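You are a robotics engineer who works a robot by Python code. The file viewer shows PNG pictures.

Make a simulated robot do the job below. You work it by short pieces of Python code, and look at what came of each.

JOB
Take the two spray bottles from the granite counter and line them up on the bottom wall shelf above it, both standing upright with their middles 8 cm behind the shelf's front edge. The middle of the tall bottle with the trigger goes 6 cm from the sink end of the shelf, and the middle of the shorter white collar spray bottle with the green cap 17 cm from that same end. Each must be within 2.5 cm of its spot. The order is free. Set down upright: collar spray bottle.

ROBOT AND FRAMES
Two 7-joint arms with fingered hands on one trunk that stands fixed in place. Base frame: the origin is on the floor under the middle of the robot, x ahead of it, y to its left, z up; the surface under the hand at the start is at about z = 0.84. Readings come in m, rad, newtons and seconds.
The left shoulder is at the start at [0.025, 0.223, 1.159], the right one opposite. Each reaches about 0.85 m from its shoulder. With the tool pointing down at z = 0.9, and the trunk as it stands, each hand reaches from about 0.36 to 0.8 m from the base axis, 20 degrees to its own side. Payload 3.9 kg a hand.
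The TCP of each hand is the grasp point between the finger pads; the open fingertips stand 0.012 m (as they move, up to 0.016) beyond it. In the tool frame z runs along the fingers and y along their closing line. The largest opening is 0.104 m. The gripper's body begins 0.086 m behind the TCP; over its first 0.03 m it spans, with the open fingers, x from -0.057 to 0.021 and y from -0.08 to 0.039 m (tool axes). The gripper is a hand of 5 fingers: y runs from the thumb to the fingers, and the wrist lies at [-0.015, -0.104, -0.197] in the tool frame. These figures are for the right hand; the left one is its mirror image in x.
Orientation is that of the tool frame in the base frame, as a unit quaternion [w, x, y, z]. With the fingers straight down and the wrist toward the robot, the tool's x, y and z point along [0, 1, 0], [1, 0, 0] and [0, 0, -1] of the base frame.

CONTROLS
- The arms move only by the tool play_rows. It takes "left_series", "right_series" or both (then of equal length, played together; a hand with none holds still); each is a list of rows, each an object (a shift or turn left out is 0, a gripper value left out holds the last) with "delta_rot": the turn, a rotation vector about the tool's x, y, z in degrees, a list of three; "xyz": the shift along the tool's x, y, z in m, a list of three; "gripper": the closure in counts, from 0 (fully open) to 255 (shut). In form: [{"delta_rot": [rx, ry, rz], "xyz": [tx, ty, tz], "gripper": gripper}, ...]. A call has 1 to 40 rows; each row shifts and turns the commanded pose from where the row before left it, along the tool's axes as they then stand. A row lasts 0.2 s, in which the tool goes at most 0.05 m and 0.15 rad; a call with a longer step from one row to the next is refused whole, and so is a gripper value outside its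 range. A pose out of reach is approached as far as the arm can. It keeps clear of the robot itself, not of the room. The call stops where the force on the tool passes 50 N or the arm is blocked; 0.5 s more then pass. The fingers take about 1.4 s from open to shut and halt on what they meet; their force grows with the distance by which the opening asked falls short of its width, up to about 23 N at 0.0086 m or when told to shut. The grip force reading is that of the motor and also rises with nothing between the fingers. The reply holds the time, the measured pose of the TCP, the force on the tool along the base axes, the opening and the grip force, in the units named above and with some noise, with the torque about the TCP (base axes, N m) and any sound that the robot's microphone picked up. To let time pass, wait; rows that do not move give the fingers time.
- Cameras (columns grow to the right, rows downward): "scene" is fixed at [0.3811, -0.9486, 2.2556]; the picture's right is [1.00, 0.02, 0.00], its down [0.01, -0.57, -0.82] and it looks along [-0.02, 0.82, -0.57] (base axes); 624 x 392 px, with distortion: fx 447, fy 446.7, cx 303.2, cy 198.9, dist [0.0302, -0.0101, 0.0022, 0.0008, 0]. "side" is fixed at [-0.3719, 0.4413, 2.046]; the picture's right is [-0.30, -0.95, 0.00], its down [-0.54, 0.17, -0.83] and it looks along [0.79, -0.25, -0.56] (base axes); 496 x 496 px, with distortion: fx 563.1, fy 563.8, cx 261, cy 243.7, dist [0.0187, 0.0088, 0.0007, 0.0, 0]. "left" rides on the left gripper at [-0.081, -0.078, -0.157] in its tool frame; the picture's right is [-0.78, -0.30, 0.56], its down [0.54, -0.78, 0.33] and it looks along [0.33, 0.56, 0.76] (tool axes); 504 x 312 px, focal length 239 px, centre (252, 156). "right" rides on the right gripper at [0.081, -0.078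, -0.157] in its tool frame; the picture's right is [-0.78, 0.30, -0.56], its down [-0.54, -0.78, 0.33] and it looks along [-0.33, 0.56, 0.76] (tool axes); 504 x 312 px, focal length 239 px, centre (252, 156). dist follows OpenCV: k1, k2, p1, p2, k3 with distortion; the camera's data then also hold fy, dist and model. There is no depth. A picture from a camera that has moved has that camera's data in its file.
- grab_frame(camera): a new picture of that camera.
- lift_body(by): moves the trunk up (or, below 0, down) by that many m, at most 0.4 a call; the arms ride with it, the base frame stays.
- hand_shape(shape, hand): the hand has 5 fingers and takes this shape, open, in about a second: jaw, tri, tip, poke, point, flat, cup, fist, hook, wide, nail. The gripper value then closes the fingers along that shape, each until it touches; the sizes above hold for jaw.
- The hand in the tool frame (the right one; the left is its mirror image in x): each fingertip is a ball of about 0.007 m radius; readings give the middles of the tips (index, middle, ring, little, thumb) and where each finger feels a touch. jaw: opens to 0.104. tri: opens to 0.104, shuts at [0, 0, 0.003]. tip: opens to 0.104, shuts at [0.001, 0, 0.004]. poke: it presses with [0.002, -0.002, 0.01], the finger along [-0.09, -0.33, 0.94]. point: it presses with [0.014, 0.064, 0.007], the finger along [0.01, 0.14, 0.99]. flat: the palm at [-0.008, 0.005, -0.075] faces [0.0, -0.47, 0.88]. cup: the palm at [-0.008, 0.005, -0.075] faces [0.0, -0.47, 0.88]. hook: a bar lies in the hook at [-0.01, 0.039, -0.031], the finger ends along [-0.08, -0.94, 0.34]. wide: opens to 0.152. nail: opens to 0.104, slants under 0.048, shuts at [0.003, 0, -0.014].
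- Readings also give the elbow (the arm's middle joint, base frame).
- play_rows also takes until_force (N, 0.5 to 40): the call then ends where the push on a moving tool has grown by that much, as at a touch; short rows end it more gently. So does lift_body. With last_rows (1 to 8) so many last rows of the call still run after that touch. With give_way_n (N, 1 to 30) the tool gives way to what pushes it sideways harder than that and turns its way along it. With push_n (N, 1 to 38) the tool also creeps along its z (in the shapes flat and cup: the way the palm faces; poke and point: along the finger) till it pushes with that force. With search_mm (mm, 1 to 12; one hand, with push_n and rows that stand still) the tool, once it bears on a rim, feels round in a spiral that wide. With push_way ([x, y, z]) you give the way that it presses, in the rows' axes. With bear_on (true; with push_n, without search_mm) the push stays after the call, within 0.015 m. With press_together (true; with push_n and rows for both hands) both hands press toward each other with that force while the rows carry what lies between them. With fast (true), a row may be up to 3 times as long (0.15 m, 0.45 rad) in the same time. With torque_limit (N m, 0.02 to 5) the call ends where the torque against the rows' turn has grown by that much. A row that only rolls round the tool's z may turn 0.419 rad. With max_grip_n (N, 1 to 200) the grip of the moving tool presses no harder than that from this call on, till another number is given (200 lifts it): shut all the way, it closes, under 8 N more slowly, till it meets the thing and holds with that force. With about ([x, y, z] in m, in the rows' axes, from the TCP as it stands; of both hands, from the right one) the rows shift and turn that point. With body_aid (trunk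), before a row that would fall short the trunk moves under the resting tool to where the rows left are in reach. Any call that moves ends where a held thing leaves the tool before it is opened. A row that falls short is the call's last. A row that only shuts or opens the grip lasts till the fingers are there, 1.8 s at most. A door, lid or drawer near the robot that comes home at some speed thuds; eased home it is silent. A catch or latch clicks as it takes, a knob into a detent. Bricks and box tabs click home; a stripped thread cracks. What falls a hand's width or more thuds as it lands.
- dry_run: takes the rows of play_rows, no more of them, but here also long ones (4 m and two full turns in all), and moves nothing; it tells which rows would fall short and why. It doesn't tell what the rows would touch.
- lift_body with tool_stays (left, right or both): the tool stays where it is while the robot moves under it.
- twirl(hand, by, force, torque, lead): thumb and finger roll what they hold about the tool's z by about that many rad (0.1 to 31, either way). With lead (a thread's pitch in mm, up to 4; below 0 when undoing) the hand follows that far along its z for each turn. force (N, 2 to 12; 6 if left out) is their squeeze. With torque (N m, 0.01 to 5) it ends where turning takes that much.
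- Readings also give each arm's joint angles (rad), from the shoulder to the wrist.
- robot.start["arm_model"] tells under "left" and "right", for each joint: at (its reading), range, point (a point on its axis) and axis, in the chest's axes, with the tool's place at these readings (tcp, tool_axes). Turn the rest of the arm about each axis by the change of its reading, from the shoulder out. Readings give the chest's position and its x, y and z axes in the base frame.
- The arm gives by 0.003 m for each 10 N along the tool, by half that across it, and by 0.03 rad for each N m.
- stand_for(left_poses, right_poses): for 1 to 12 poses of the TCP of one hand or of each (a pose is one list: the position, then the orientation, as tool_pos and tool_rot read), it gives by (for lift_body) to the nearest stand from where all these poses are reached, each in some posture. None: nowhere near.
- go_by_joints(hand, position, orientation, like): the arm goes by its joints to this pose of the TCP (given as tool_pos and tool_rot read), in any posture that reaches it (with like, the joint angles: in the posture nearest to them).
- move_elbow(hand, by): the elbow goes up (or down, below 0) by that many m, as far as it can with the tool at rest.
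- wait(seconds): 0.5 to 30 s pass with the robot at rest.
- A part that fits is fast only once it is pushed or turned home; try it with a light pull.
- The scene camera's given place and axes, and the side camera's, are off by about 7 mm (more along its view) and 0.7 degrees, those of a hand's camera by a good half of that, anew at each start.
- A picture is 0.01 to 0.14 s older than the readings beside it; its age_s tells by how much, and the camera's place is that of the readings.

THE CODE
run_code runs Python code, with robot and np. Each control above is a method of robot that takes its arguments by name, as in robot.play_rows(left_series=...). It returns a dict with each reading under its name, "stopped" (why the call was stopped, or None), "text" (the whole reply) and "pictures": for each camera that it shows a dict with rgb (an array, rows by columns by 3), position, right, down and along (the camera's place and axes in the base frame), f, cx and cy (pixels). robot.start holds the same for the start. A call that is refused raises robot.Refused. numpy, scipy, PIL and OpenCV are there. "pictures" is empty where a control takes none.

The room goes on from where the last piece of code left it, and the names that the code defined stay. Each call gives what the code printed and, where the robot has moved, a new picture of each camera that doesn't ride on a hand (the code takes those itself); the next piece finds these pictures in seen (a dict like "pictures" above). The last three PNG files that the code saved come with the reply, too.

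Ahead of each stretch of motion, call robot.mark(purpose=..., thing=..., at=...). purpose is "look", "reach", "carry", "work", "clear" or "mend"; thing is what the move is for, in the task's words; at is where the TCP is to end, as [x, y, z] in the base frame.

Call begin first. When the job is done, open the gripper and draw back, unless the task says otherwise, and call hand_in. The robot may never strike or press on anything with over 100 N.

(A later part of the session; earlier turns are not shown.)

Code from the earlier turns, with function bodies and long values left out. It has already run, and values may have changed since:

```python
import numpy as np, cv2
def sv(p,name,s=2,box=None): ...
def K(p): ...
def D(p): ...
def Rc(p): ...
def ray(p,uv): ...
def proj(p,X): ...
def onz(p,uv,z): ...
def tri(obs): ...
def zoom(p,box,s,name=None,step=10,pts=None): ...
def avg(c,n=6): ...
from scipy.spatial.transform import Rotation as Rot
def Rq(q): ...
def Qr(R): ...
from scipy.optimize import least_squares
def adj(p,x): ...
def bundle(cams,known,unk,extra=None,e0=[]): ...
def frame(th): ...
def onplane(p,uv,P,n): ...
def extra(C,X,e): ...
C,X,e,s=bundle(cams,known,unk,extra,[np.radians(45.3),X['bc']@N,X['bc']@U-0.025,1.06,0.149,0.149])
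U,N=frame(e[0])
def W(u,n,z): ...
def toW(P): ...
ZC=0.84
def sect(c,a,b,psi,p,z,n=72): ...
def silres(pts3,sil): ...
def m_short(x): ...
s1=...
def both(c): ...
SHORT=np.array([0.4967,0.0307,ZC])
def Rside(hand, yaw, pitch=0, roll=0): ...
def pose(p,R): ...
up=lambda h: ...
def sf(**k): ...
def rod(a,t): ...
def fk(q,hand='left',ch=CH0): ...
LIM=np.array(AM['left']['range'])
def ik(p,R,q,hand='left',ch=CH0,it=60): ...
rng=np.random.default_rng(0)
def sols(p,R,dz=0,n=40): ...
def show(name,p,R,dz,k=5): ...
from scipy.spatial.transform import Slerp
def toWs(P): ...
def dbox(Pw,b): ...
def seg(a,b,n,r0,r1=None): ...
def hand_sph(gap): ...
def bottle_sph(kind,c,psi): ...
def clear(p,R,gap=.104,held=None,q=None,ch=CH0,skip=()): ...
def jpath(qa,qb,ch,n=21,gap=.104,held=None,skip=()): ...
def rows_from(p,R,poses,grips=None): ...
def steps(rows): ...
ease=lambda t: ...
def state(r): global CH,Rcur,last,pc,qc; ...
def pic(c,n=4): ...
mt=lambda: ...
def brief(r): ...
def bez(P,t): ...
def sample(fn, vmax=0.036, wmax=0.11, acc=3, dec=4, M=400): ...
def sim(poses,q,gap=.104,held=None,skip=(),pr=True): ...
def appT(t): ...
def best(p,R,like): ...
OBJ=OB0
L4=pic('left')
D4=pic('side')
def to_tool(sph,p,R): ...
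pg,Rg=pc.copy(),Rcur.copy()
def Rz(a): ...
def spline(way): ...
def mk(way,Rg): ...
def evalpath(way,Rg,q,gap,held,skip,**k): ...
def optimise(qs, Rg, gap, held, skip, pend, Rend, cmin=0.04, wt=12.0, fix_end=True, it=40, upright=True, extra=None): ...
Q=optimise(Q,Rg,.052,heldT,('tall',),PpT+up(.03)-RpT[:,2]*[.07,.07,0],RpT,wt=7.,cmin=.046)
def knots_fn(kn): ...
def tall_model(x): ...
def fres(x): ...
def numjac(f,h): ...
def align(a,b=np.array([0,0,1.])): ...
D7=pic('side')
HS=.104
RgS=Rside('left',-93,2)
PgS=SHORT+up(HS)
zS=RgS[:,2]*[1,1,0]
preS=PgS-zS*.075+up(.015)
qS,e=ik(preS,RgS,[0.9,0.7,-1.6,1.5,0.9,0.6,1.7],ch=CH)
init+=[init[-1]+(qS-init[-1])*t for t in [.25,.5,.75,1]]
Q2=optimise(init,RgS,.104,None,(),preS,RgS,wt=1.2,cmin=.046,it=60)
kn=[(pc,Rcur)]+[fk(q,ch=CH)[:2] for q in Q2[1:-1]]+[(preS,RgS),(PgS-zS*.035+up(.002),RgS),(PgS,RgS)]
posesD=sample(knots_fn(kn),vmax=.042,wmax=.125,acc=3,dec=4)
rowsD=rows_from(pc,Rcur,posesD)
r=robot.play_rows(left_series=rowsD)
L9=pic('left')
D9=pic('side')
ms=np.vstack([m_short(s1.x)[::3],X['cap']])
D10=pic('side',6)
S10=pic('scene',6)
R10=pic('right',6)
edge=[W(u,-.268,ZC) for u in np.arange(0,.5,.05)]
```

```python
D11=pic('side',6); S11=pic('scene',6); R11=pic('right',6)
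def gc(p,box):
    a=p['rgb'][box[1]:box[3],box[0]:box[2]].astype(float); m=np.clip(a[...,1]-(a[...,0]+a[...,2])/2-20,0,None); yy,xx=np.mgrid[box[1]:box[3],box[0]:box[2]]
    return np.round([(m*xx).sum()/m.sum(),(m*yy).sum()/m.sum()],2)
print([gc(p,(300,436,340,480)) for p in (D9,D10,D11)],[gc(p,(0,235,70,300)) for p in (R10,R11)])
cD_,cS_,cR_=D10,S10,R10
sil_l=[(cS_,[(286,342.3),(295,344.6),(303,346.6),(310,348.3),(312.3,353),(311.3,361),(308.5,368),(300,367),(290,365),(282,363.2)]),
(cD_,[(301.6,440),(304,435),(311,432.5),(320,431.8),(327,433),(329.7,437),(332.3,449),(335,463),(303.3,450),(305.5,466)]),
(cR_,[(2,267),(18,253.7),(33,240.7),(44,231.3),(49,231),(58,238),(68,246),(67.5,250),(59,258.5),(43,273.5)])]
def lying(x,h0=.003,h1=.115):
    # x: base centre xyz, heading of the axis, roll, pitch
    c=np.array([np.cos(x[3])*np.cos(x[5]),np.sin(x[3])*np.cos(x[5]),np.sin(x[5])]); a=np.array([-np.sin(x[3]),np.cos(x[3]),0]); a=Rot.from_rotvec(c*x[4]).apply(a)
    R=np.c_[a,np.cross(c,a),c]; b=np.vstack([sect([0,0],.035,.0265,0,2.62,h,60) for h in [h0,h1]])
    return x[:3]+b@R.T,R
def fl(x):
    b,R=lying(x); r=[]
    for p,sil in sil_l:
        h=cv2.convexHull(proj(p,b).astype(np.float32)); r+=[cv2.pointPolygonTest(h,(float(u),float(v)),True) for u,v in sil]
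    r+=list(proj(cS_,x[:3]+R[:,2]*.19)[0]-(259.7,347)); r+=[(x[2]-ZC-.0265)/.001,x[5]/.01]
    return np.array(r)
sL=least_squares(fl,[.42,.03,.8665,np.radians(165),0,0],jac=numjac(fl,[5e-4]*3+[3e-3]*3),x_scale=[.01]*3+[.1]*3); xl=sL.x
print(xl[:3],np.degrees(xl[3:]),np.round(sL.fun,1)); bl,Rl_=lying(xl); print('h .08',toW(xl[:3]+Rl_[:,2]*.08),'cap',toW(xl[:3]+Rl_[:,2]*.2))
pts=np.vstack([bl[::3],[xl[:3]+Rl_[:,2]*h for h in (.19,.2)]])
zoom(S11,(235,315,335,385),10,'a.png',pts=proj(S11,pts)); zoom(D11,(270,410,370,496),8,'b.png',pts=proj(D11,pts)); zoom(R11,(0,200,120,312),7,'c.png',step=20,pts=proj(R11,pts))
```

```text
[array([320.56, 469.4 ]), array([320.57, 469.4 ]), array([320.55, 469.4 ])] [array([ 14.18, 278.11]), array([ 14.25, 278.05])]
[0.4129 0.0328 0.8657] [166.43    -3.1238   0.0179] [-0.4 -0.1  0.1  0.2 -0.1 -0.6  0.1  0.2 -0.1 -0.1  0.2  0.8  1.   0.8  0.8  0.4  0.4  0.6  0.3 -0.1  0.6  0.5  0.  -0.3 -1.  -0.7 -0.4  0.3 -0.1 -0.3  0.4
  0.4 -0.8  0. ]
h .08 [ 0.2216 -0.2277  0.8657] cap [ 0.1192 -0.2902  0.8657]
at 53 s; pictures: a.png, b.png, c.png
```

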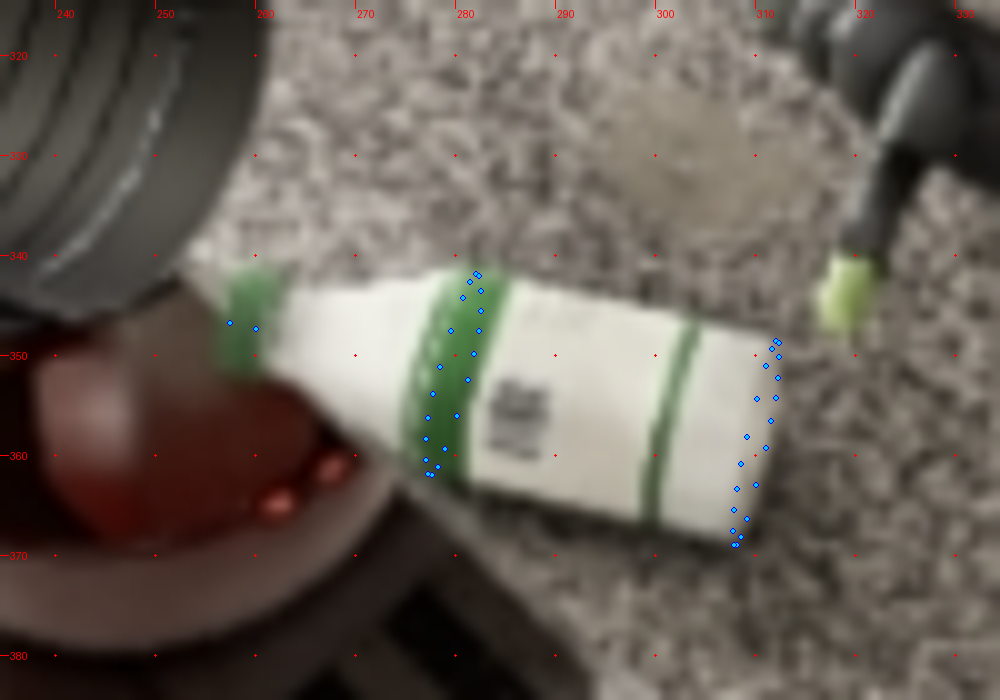

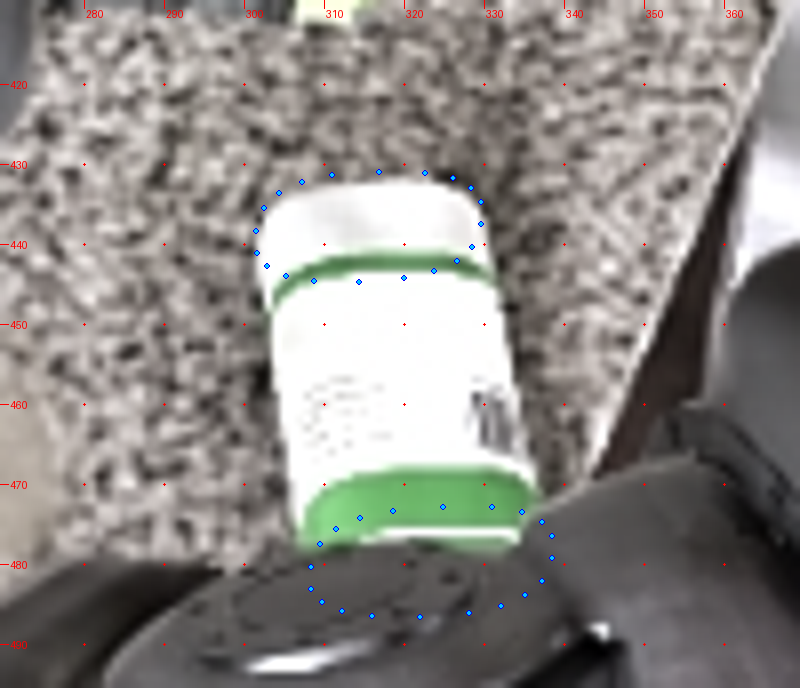

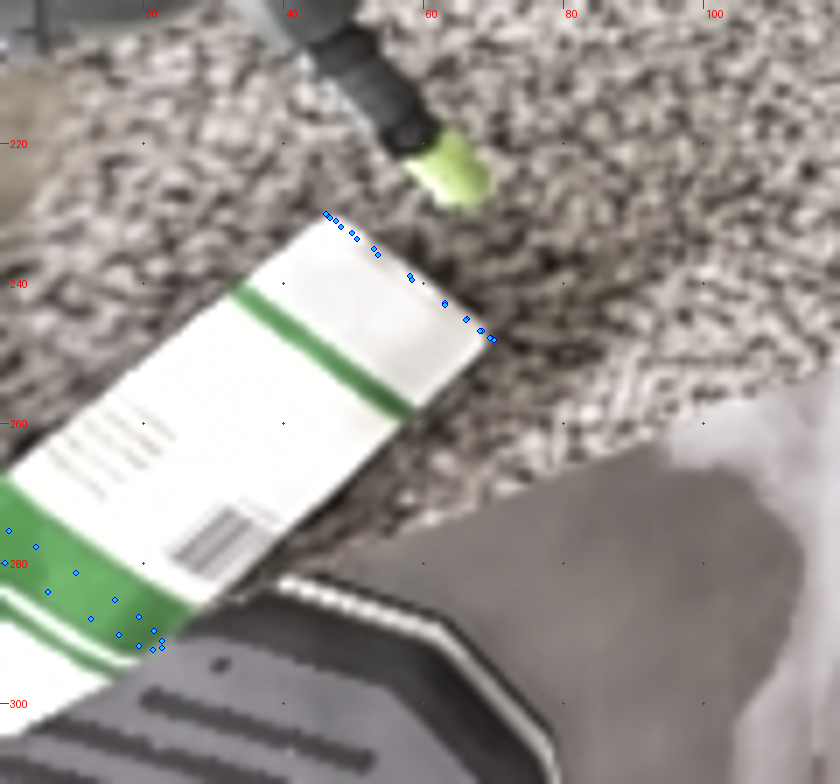

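```python
cdir=np.array([np.cos(xl[3]),np.sin(xl[3]),0]); Bl=np.array([xl[0],xl[1],ZC+.0265])
HS=.10
xg=-cdir; zg=np.array([0,0,-1.]); RgS=np.c_[xg,np.cross(zg,xg),zg]; PgS=Bl+cdir*HS-up(.001)
a_=np.array([-cdir[1],cdir[0],0]); sp=[]
for h in [.025,.05,.075,.1,.12]: sp+=seg(Bl+cdir*h-a_*.009,Bl+cdir*h+a_*.009,2,.0275)
sp+=seg(Bl+cdir*.15,Bl+cdir*.185,3,.026,.019); OBJ['short']=np.array(sp)
print(PgS,clear(PgS,RgS)[:3], 'now',np.round(qc,2))
def sols(p,R,n=60):
    out=[]
    for _ in range(n):
        q,e=ik(p,R,rng.uniform(LIM[:,0],LIM[:,1]),ch=CH)
        if e<1e-3: out.append((round(float(np.minimum(q-LIM[:,0],LIM[:,1]-q).min()),2),np.round(q,2).tolist(),np.round(fk(q,ch=CH)[2][3],2).tolist()))
    return sorted(out,key=lambda a:(np.sign(a[1][5]),a[1][2]))
for o in sols(PgS,RgS): 
    if o[0]>.1: print(o)
q=qc.copy()
for t in np.linspace(0,1,8):
    q,e=ik(pc+(PgS+up(.08)-pc)*t,Slerp([0,1],Rot.from_matrix([Rcur,RgS]))(t).as_matrix(),q,ch=CH); print(np.round(q,2),'%.3f'%e,np.round(fk(q,ch=CH)[2][3],2))
# finger geometry with the hand closed on the tall bottle
def in_tool(P,p,R):
    q=dict(P); q['position']=R.T@(P['position']-p)
    for k in ('right','down','along'): q[k]=R.T@P[k]
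    return q
D4t=in_tool(D4,pg,Rg); L4t=in_tool(L4,pg,Rg); D7t=in_tool(D7,np.array([0.4382,0.3886,1.6537]),Rq([0.634,-0.164,0.743,0.139]))
print('index PIP',tri([(D4t,np.array((251.3,432.5))),(D7t,np.array((114,167.)))]))
print('index MCP',tri([(D4t,np.array((249.5,449.))),(D7t,np.array((135,168.5)))]))
print('middle PIP',tri([(D4t,np.array((246.5,436.))),(D7t,np.array((108,183.)))]))
```

```text
[0.3156 0.0562 0.8655] [(0.012, 'hand-short'), (0.015, 'hand-counter'), (0.37, 'hand-wall')] now [ 0.83  0.66 -1.53  1.35  0.7   0.52  1.86]
(0.3, [1.55, 0.56, -2.26, 1.86, 2.0, -0.39, -0.98], [0.3, 0.38, 1.25])
(0.32, [1.54, 0.56, -2.24, 1.86, 1.97, -0.4, -0.97], [0.29, 0.39, 1.25])
(0.49, [1.41, 0.63, -2.07, 1.86, 1.8, -0.53, -0.87], [0.28, 0.4, 1.22])
(0.65, [0.9, 0.7, -1.41, 1.86, 1.47, -0.96, -0.83], [0.22, 0.42, 1.11])
(0.65, [0.65, 0.64, -1.08, 1.86, 1.34, -1.18, -0.87], [0.18, 0.4, 1.06])
(0.65, [0.58, 0.6, -0.98, 1.86, 1.3, -1.25, -0.89], [0.17, 0.4, 1.04])
(0.57, [0.42, 0.48, -0.75, 1.86, 1.18, -1.44, -0.96], [0.14, 0.36, 1.01])
(0.39, [0.29, 0.33, -0.54, 1.86, 1.05, -1.62, -1.05], [0.12, 0.32, 0.98])
(0.34, [0.27, 0.29, -0.49, 1.86, 1.01, -1.67, -1.08], [0.11, 0.31, 0.97])
(0.3, [0.24, 0.24, -0.45, 1.86, 0.97, -1.71, -1.11], [0.1, 0.29, 0.97])
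(0.17, [0.19, 0.11, -0.31, 1.86, 0.84, -1.84, -1.21], [0.09, 0.25, 0.95])
(0.12, [0.17, 0.05, -0.26, 1.86, 0.79, -1.88, -1.25], [0.08, 0.23, 0.95])
(0.11, [0.17, 0.04, -0.25, 1.86, 0.77, -1.89, -1.26], [0.08, 0.23, 0.95])
(0.33, [1.53, 0.57, -2.24, 1.86, -1.18, 0.4, 2.18], [0.29, 0.39, 1.25])
(0.36, [1.51, 0.58, -2.2, 1.86, -1.22, 0.43, 2.21], [0.29, 0.39, 1.24])
(0.41, [1.48, 0.6, -2.16, 1.86, -1.26, 0.46, 2.23], [0.29, 0.39, 1.23])
(0.53, [1.39, 0.64, -2.04, 1.86, -1.37, 0.55, 2.28], [0.28, 0.41, 1.21])
(0.65, [1.14, 0.7, -1.72, 1.86, -1.54, 0.76, 2.32], [0.25, 0.42, 1.16])
(0.65, [1.03, 0.71, -1.58, 1.86, -1.6, 0.85, 2.32], [0.23, 0.42, 1.14])
(0.65, [0.88, 0.7, -1.38, 1.86, -1.68, 0.98, 2.31], [0.21, 0.42, 1.11])
(0.65, [0.85, 0.7, -1.35, 1.86, -1.7, 1.0, 2.31], [0.21, 0.42, 1.1])
(0.65, [0.71, 0.66, -1.16, 1.86, -1.77, 1.12, 2.28], [0.19, 0.41, 1.07])
(0.29, [0.24, 0.24, -0.44, 1.86, -2.18, 1.72, 2.03], [0.1, 0.29, 0.96])
(0.23, [0.21, 0.18, -0.38, 1.86, -2.23, 1.77, 1.99], [0.1, 0.27, 0.96])
[ 0.84  0.66 -1.53  1.34  0.7   0.52  1.86] 0.000 [0.21 0.41 1.09]
[ 0.97  0.69 -1.69  1.33  0.5   0.63  1.87] 0.000 [0.23 0.42 1.12]
[ 1.1   0.7  -1.8   1.36  0.31  0.68  1.85] 0.000 [0.24 0.42 1.15]
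[ 1.23  0.71 -1.91  1.42  0.13  0.69  1.81] 0.000 [0.25 0.42 1.18]
[ 1.38  0.71 -2.02  1.53 -0.06  0.66  1.78] 0.000 [0.26 0.42 1.21]
[ 1.54  0.69 -2.14  1.67 -0.25  0.59  1.77] 0.000 [0.27 0.42 1.25]
[ 1.72  0.62 -2.29  1.83 -0.43  0.47  1.8 ] 0.000 [0.28 0.4  1.3 ]
[ 1.91  0.47 -2.47  2.   -0.61  0.31  1.86] 0.000 [0.3  0.36 1.36]
index PIP (array([-0.0137,  0.0427, -0.0358]), [array([0.3, 1.1]), array([-1.4, -0.8])])
index MCP (array([-0.0127,  0.0277, -0.0745]), [array([-0.1, -0.5]), array([0.7, 0.4])])
middle PIP (array([ 0.0073,  0.0561, -0.0332]), [array([0.2, 0.9]), array([-1.2, -0.7])])
at 53 s; pictures: none, as the robot has not moved
```

```python
for hz in [.08,.11]:
  for like in [[0.9,0.7,-1.41,1.86,1.47,-0.96,-0.83],[1.2,0.7,-1.7,1.86,1.6,-0.8,-0.8]]:
    qP,e=ik(PgS+up(hz),RgS,like,ch=CH); o=jpath(qc,qP,CH); print(hz,np.round(qP,2),e,min(a[4][0] for a in o))
for t,p,R,el,c in o[::2]: print('%.1f'%t,np.round(p,3),np.round(R[:,2],2),c[:2])
```

```text
0.08 [ 1.03  0.74 -1.34  2.    1.55 -1.07 -0.7 ] 3.356531317223666e-07 (-0.003, 'hand-short')
0.08 [ 1.28  0.76 -1.66  2.    1.67 -0.87 -0.71] 6.30135163714818e-05 (0.005, 'hand-short')
0.11 [ 1.08  0.75 -1.31  2.04  1.59 -1.12 -0.66] 1.3565956657897323e-06 (0.019, 'hand-short')
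0.11 [ 1.34  0.77 -1.63  2.04  1.71 -0.91 -0.67] 4.1285128892908e-07 (0.027, 'hand-short')
0.0 [0.494 0.031 0.942] [-0.06 -1.   -0.03] [(0.043, 'arm-counter'), (0.045, 'hand-counter')]
0.1 [0.503 0.022 0.945] [-0.02 -0.98 -0.2 ] [(0.057, 'hand-short'), (0.062, 'hand-counter')]
0.2 [0.505 0.014 0.946] [-0.01 -0.93 -0.37] [(0.056, 'hand-short'), (0.073, 'hand-counter')]
0.3 [0.5   0.009 0.945] [-0.02 -0.85 -0.53] [(0.051, 'hand-short'), (0.081, 'hand-counter')]
0.4 [0.488 0.005 0.945] [-0.04 -0.74 -0.67] [(0.041, 'hand-short'), (0.078, 'hand-counter')]
0.5 [0.469 0.005 0.944] [-0.06 -0.61 -0.79] [(0.032, 'hand-short'), (0.077, 'hand-counter')]
0.6 [0.444 0.008 0.946] [-0.09 -0.47 -0.88] [(0.027, 'hand-short'), (0.08, 'hand-counter')]
0.7 [0.415 0.015 0.949] [-0.09 -0.32 -0.94] [(0.035, 'hand-short'), (0.087, 'hand-counter')]
0.8 [0.383 0.025 0.956] [-0.08 -0.18 -0.98] [(0.047, 'hand-short'), (0.097, 'hand-counter')]
0.9 [0.349 0.039 0.964] [-0.05 -0.07 -1.  ] [(0.064, 'hand-short'), (0.11, 'hand-counter')]
1.0 [0.316 0.056 0.976] [ 0. -0. -1.] [(0.081, 'hand-short'), (0.124, 'hand-counter')]
at 53 s; pictures: none, as the robot has not moved
```

```python
HS=.098; PgS=Bl+cdir*HS-up(.001)
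qP,e=ik(PgS+up(.13),RgS,[1.3,0.77,-1.6,2.04,1.7,-0.93,-0.67],ch=CH); c=min(a[4][0] for a in jpath(qc,qP,CH)); print(qP,e,c)
robot.mark(purpose='mend',thing='collar spray bottle',at=[float(v) for v in PgS])
if c[0]>.033:
    r=robot.go_by_joints(hand='left',position=[float(v) for v in PgS+up(.13)],orientation=[float(v) for v in Qr(RgS)],like=[float(v) for v in qP]); state(r); brief(r)
    L12=pic('left'); zoom(L12,(0,0,504,312),3,'a.png',step=50,pts=proj(L12,pts))
```

```text
[ 1.3472  0.7713 -1.5703  2.0477  1.7321 -0.963  -0.6544] 4.055563599935779e-06 (0.041, 'hand-short')
clock: 56.8
left_tool_pos: [0.3185, 0.0548, 0.997]
left_tool_rot: [0.001, 0.993, -0.117, 0.0]
left_ft_force: [0.4, -0.5, 0.4]
left_wrist_torque: [-0.02, -0.02, 0.0]
left_finger_gap: 0.0982
left_gripper_force: 0.0
left_fingertips: [[-0.006, 0.0574, 0.0028], [0.0112, 0.0595, 0.0041], [0.0281, 0.0589, 0.0002], [0.0415, 0.054, -0.0172], [-0.0008, -0.0599, 0.0027]]
left_joint angles: [1.309, 0.775, -1.522, 2.056, 1.71, -0.991, -0.641]
left_elbow: [0.253, 0.4387, 1.2057]
trunk travel left (down, up): [-0.386, 0.005]
chest position: [-0.0299, 0.001, 1.2717]
stopped None
at 57 s; pictures: scene, side, a.png
```

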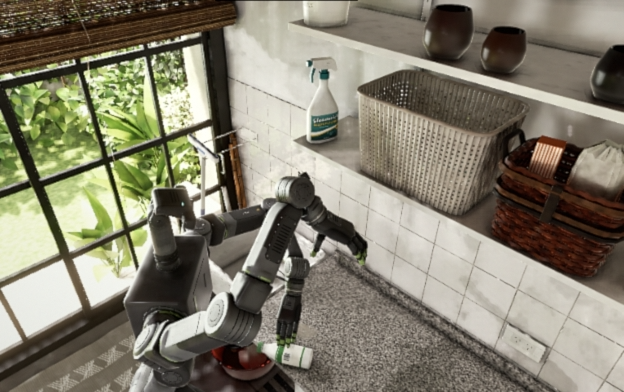

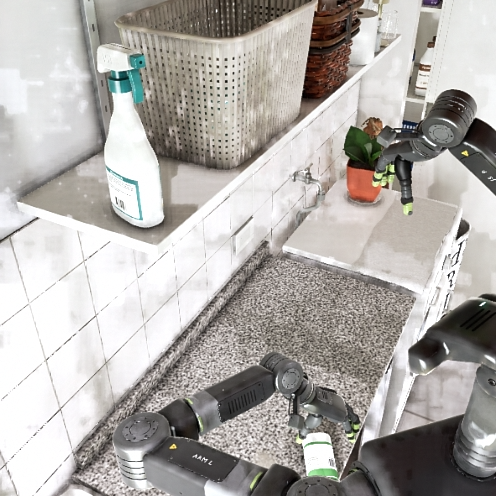

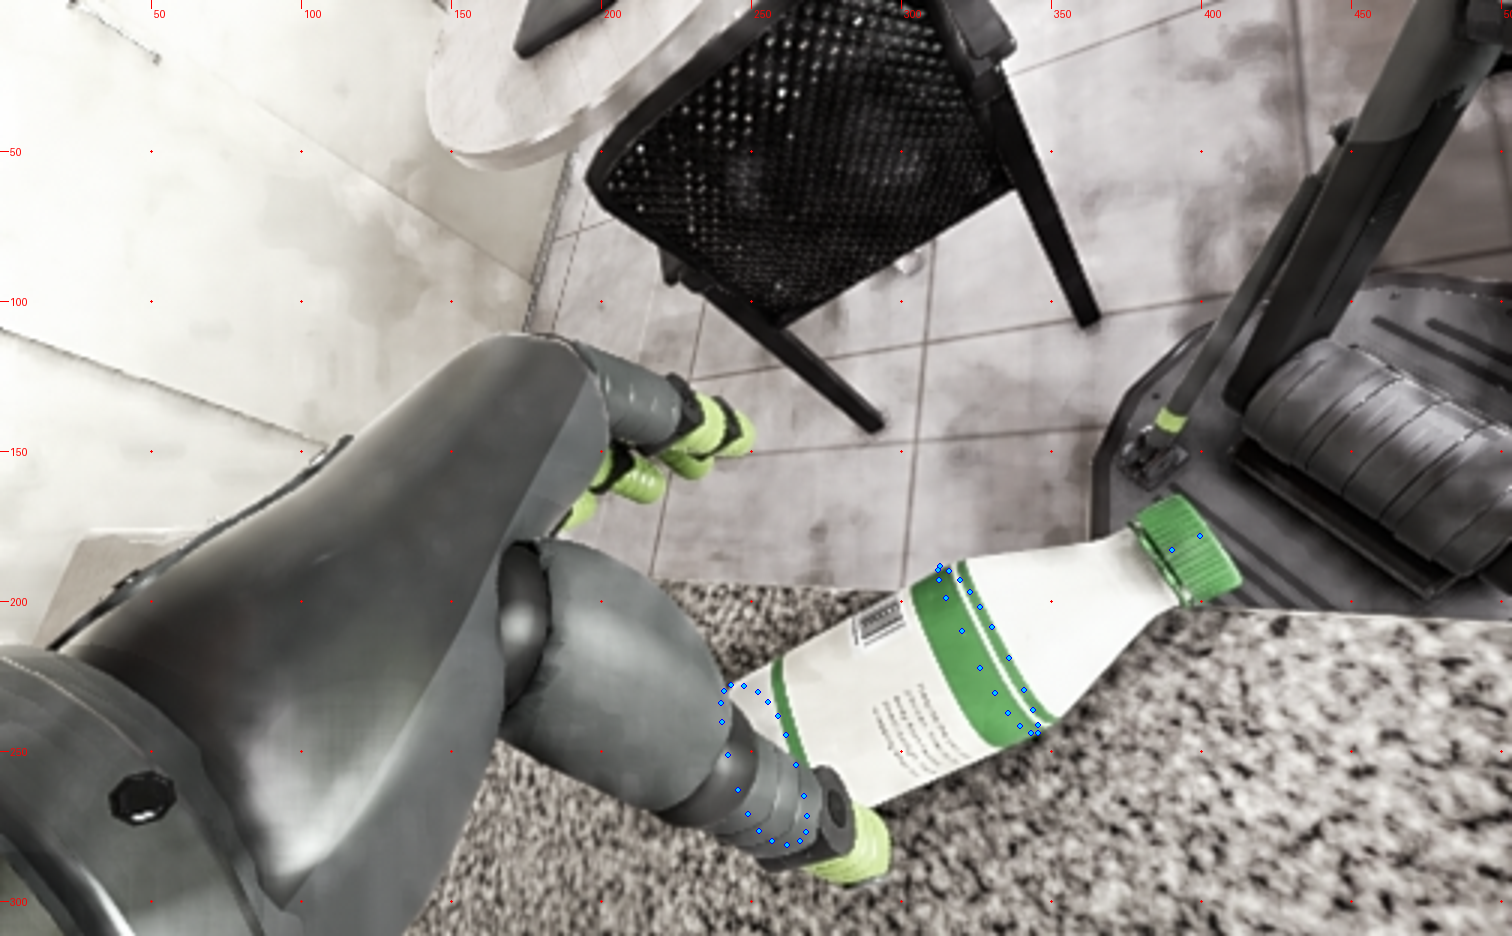

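```python
PgS=Bl+cdir*HS
pcm=PgS+up(.129)  # commanded pose of the last move
poses=sample(lambda t:(pcm+(PgS-pcm)*t,RgS),vmax=.03,acc=2,dec=4)
rows=rows_from(pcm,RgS,poses); d=robot.dry_run(left_series=rows); print(d['text'],PgS)
if d['text'].startswith('every row'):
    r=robot.play_rows(left_series=rows); state(r); brief(r)
    print('axis point in tool',Rcur.T@(PgS-pc))
    L13=pic('left'); zoom(L13,(0,0,504,312),3,'a.png',step=50,pts=proj(L13,pts))
```

```text
every row is in reach
left fingertips at the last pose, as now bent (base frame): [[0.298, 0.002, 0.863], [0.314, -0.004, 0.862], [0.331, -0.008, 0.866], [0.346, -0.007, 0.883], [0.332, 0.114, 0.864]] [0.3176 0.0558 0.8665]
clock: 61.2
left_tool_pos: [0.3177, 0.0558, 0.8661]
left_tool_rot: [0.002, 0.993, -0.117, 0.0]
left_ft_force: [0.2, 0.0, 0.6]
left_wrist_torque: [-0.02, 0.03, -0.02]
left_finger_gap: 0.0982
left_gripper_force: 0.0
left_fingertips: [[-0.006, 0.0574, 0.0028], [0.0112, 0.0595, 0.0041], [0.0281, 0.0589, 0.0002], [0.0415, 0.054, -0.0172], [-0.0008, -0.0599, 0.0027]]
left_joint angles: [1.082, 0.712, -1.637, 1.864, 1.564, -0.815, -0.817]
left_elbow: [0.2415, 0.4233, 1.1471]
left joints allow a turn about the tool's z of: [2.967, -2.269]
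trunk travel left (down, up): [-0.386, 0.005]
chest position: [-0.0299, 0.001, 1.2722]
stopped None
axis point in tool [-0.0001  0.     -0.0004]
at 62 s; pictures: scene, side, a.png
```

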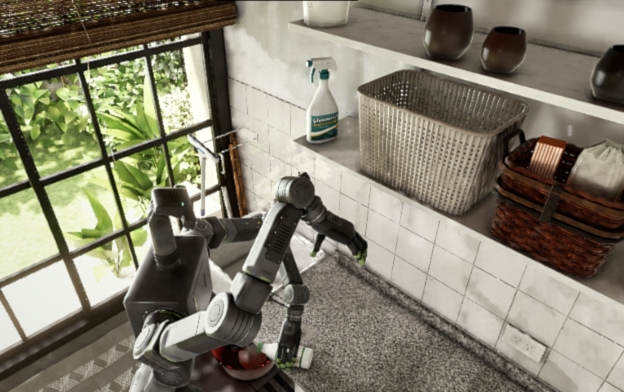

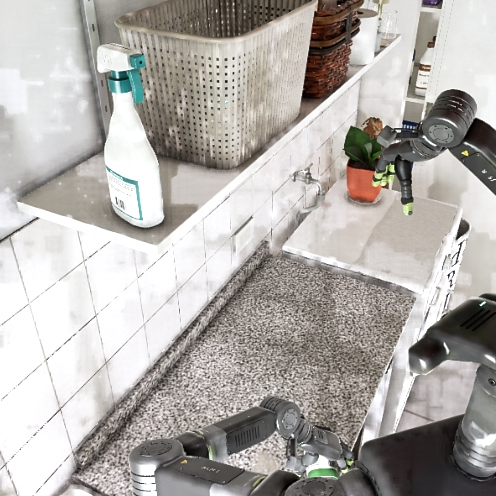

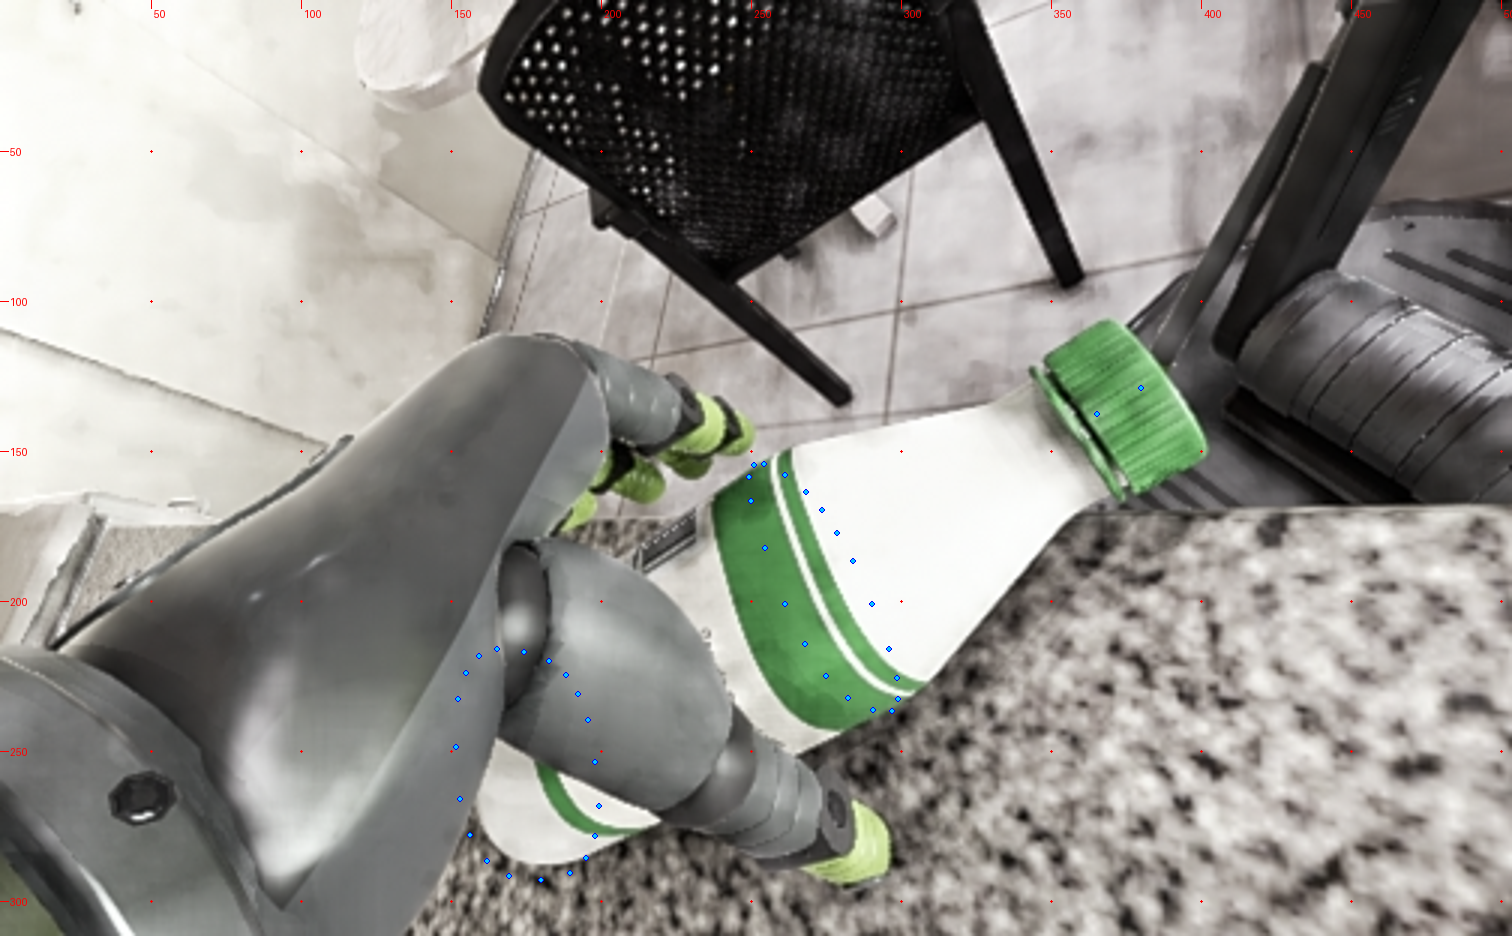

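```python
r=robot.play_rows(left_series=[{'gripper':255}]); state(r); brief(r)
L14=pic('left'); zoom(L14,(0,0,504,312),3,'a.png',step=50,pts=proj(L14,pts))
```

```text
clock: 65.3
left_tool_pos: [0.3176, 0.0559, 0.8664]
left_tool_rot: [0.002, 0.993, -0.117, 0.0]
left_ft_force: [-1.0, -0.3, 0.5]
left_mean force: [-0.1, -0.1, 0.02]
left_wrist_torque: [-0.01, -0.01, -0.02]
left_finger_gap: 0.0768
left_gripper_force: 3.6
left_fingertips: [[-0.0056, 0.0551, 0.0036], [0.0111, 0.0387, 0.0042], [0.0281, 0.0376, -0.0007], [0.0427, 0.035, -0.0118], [-0.0004, -0.0426, 0.0035]]
left_touch: [-, [0.0107, 0.031, 0.0042], -, -, -]
left_joint angles: [1.082, 0.712, -1.637, 1.866, 1.562, -0.815, -0.815]
left_elbow: [0.2395, 0.4213, 1.15]
left joints allow a turn about the tool's z of: [2.967, -2.269]
trunk travel left (down, up): [-0.386, 0.005]
chest position: [-0.0299, 0.0009, 1.2722]
stopped None
at 65 s; pictures: scene, side, a.png
```

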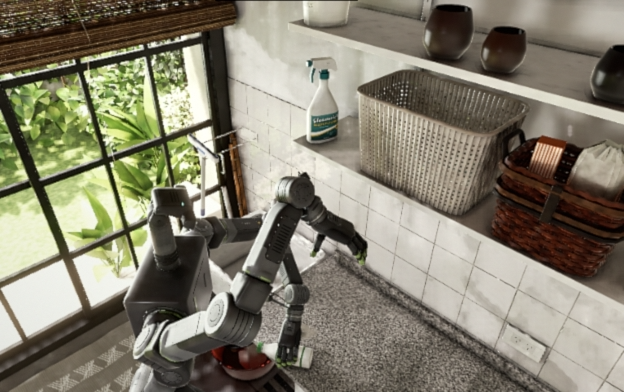

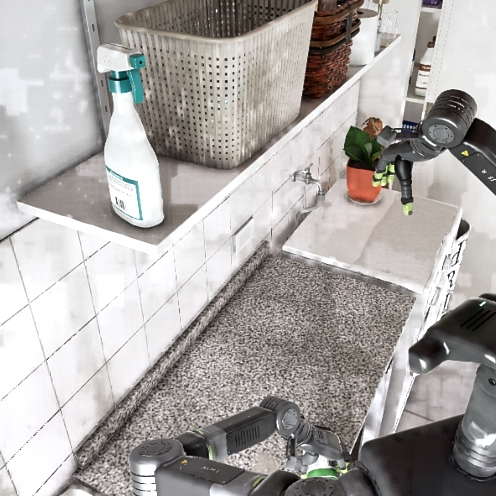

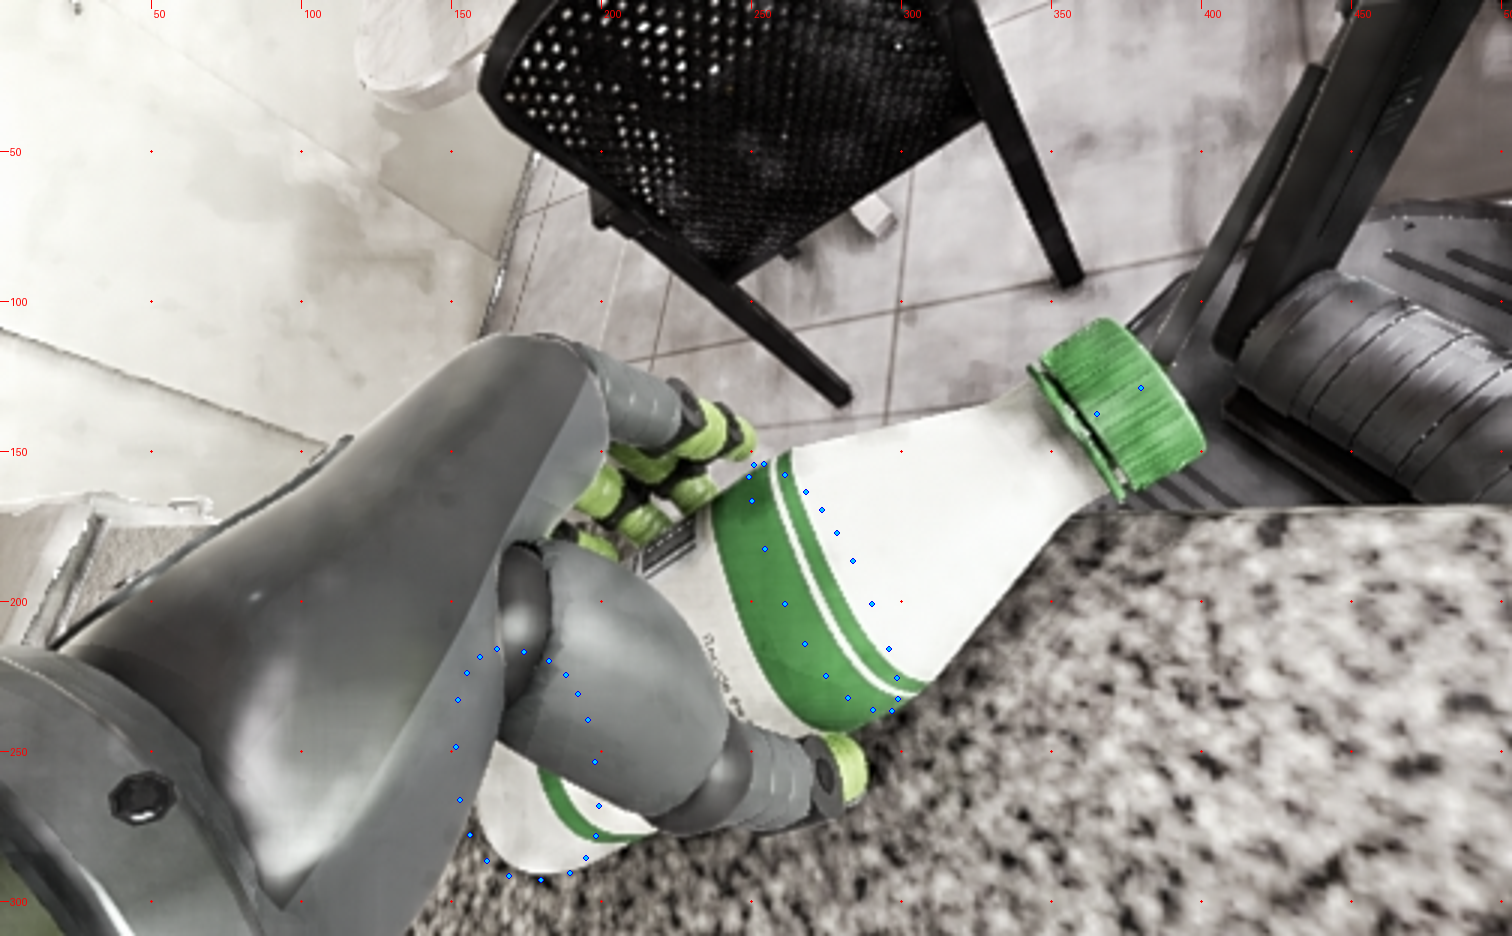

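```python
r=robot.wait(seconds=0.7); state(r); brief(r)
L15=pic('left'); zoom(L15,(130,90,420,312),5,'a.png',step=20)
```

```text
clock: 66.0
left_tool_pos: [0.3167, 0.0572, 0.8678]
left_tool_rot: [0.001, 0.993, -0.117, 0.0]
left_ft_force: [-0.3, 0.8, -0.3]
left_mean force: [0.04, 0.66, 0.11]
left_wrist_torque: [0.06, -0.03, -0.07]
left_finger_gap: 0.0672
left_gripper_force: 22.9
left_fingertips: [[-0.0053, 0.0411, 0.0065], [0.0109, 0.0407, 0.0039], [0.0278, 0.0417, -0.0003], [0.0421, 0.0392, -0.0104], [-0.0008, -0.0352, 0.0027]]
left_touch: [[-0.0057, 0.0375, 0.0041], [0.0103, 0.0351, 0.0037], [0.0271, 0.0353, 0.0017], -, [-0.0013, -0.0308, 0.0029]]
left_joint angles: [1.082, 0.712, -1.637, 1.866, 1.562, -0.815, -0.815]
left_elbow: [0.2395, 0.4213, 1.15]
trunk travel left (down, up): [-0.386, 0.005]
chest position: [-0.0297, 0.0013, 1.2722]
stopped None
at 66 s; pictures: scene, side, a.png
```

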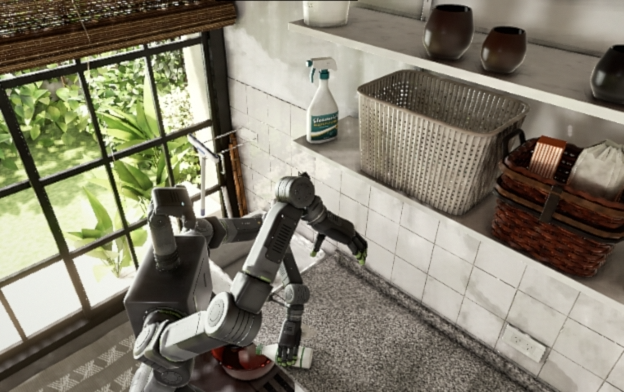

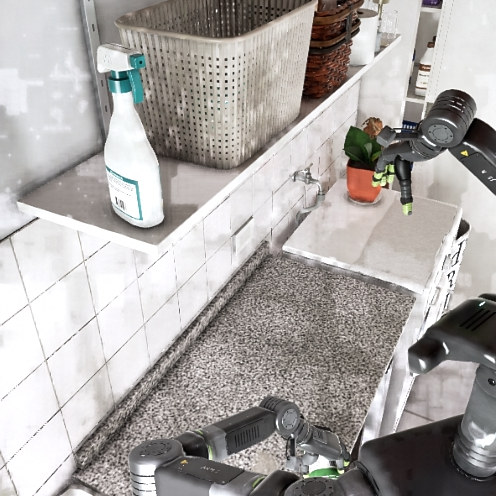

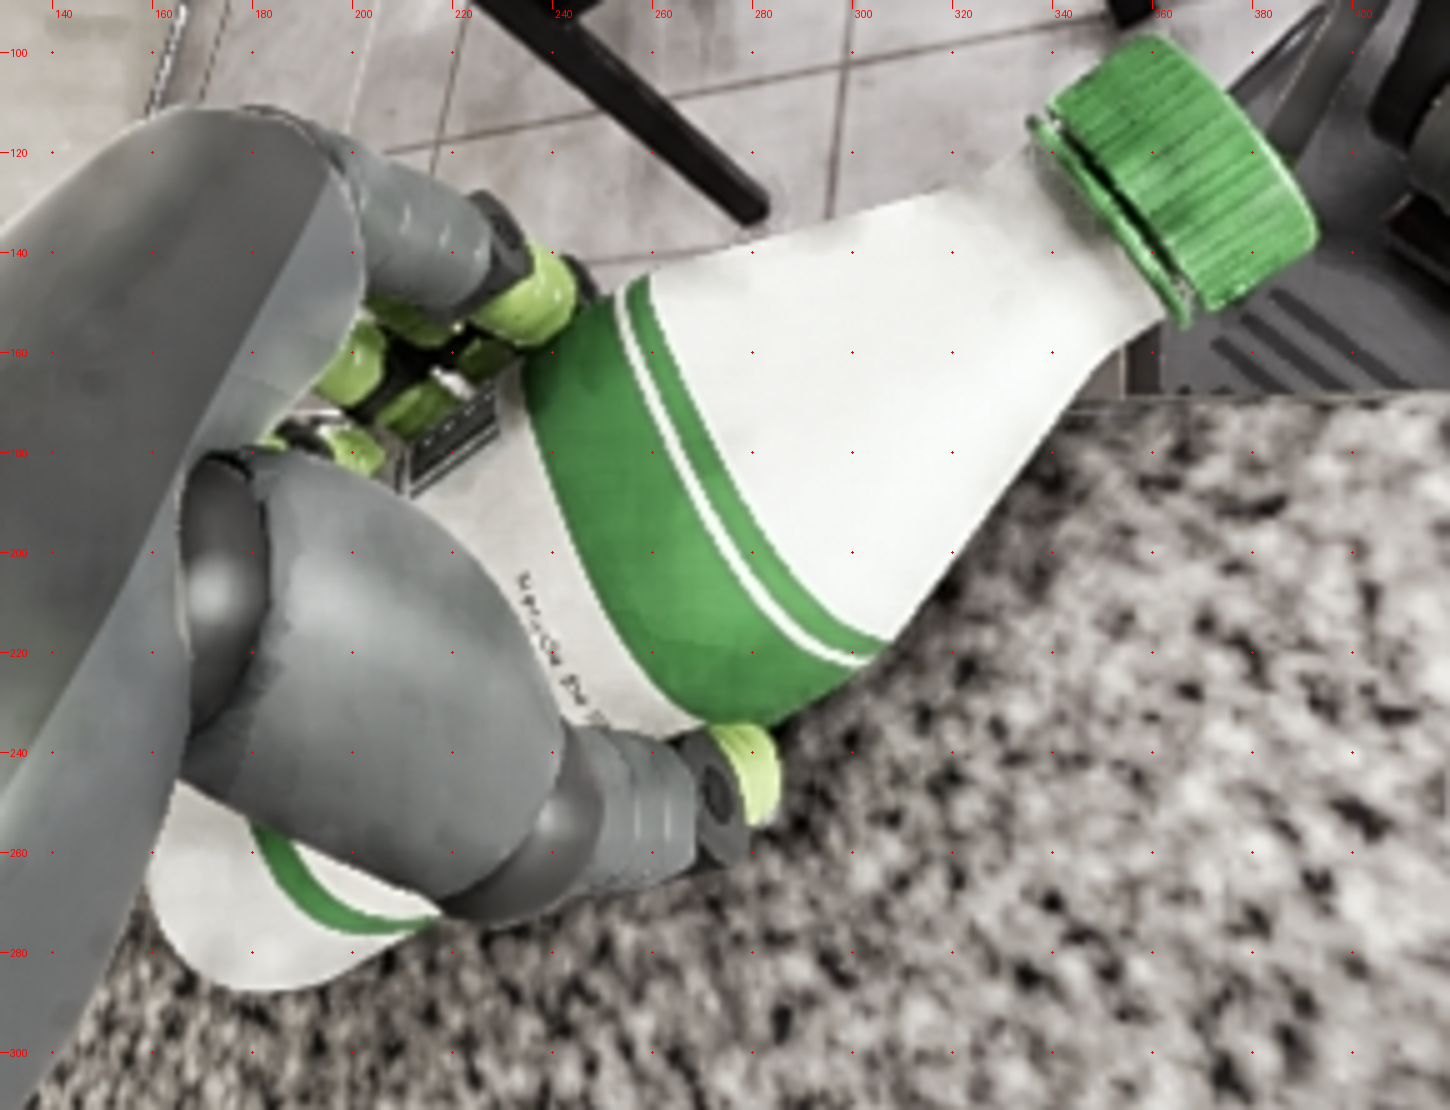

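```python
pcm=PgS.copy()
poses=[(pcm+up(h)+N*dn,RgS) for h,dn in [(.004,0),(.013,0),(.026,.003),(.037,.008),(.042,.012)]]
r=robot.play_rows(left_series=rows_from(pcm,RgS,poses)); state(r); brief(r); pcm=poses[-1][0]
L16=pic('left'); S16=pic('scene'); R16=pic('right')
zoom(L16,(130,80,420,312),5,'a.png',step=20); zoom(S16,(235,305,335,385),10,'b.png'); zoom(R16,(0,190,120,312),7,'c.png',step=20)
```

```text
clock: 67.5
left_tool_pos: [0.3255, 0.0646, 0.9101]
left_tool_rot: [0.002, 0.993, -0.117, -0.001]
left_ft_force: [0.3, 0.3, -4.1]
left_wrist_torque: [0.0, 0.06, 0.03]
left_finger_gap: 0.0638
left_gripper_force: 22.7
left_fingertips: [[-0.0059, 0.0396, 0.0059], [0.0109, 0.0407, 0.0039], [0.0286, 0.0399, 0.0001], [0.042, 0.0383, -0.0111], [-0.0017, -0.036, 0.0021]]
left_touch: [[-0.0058, 0.0361, 0.0036], [0.0112, 0.036, 0.0033], [0.028, 0.0348, 0.0012], -, [-0.0012, -0.0305, 0.0031]]
left_joint angles: [1.147, 0.754, -1.587, 1.922, 1.625, -0.89, -0.796]
left_elbow: [0.24, 0.4323, 1.1666]
left joints allow a turn about the tool's z of: [2.967, -2.094]
trunk travel left (down, up): [-0.386, 0.005]
chest position: [-0.0295, 0.0012, 1.2722]
stopped None
at 68 s; pictures: scene, side, a.png, b.png, c.png
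```

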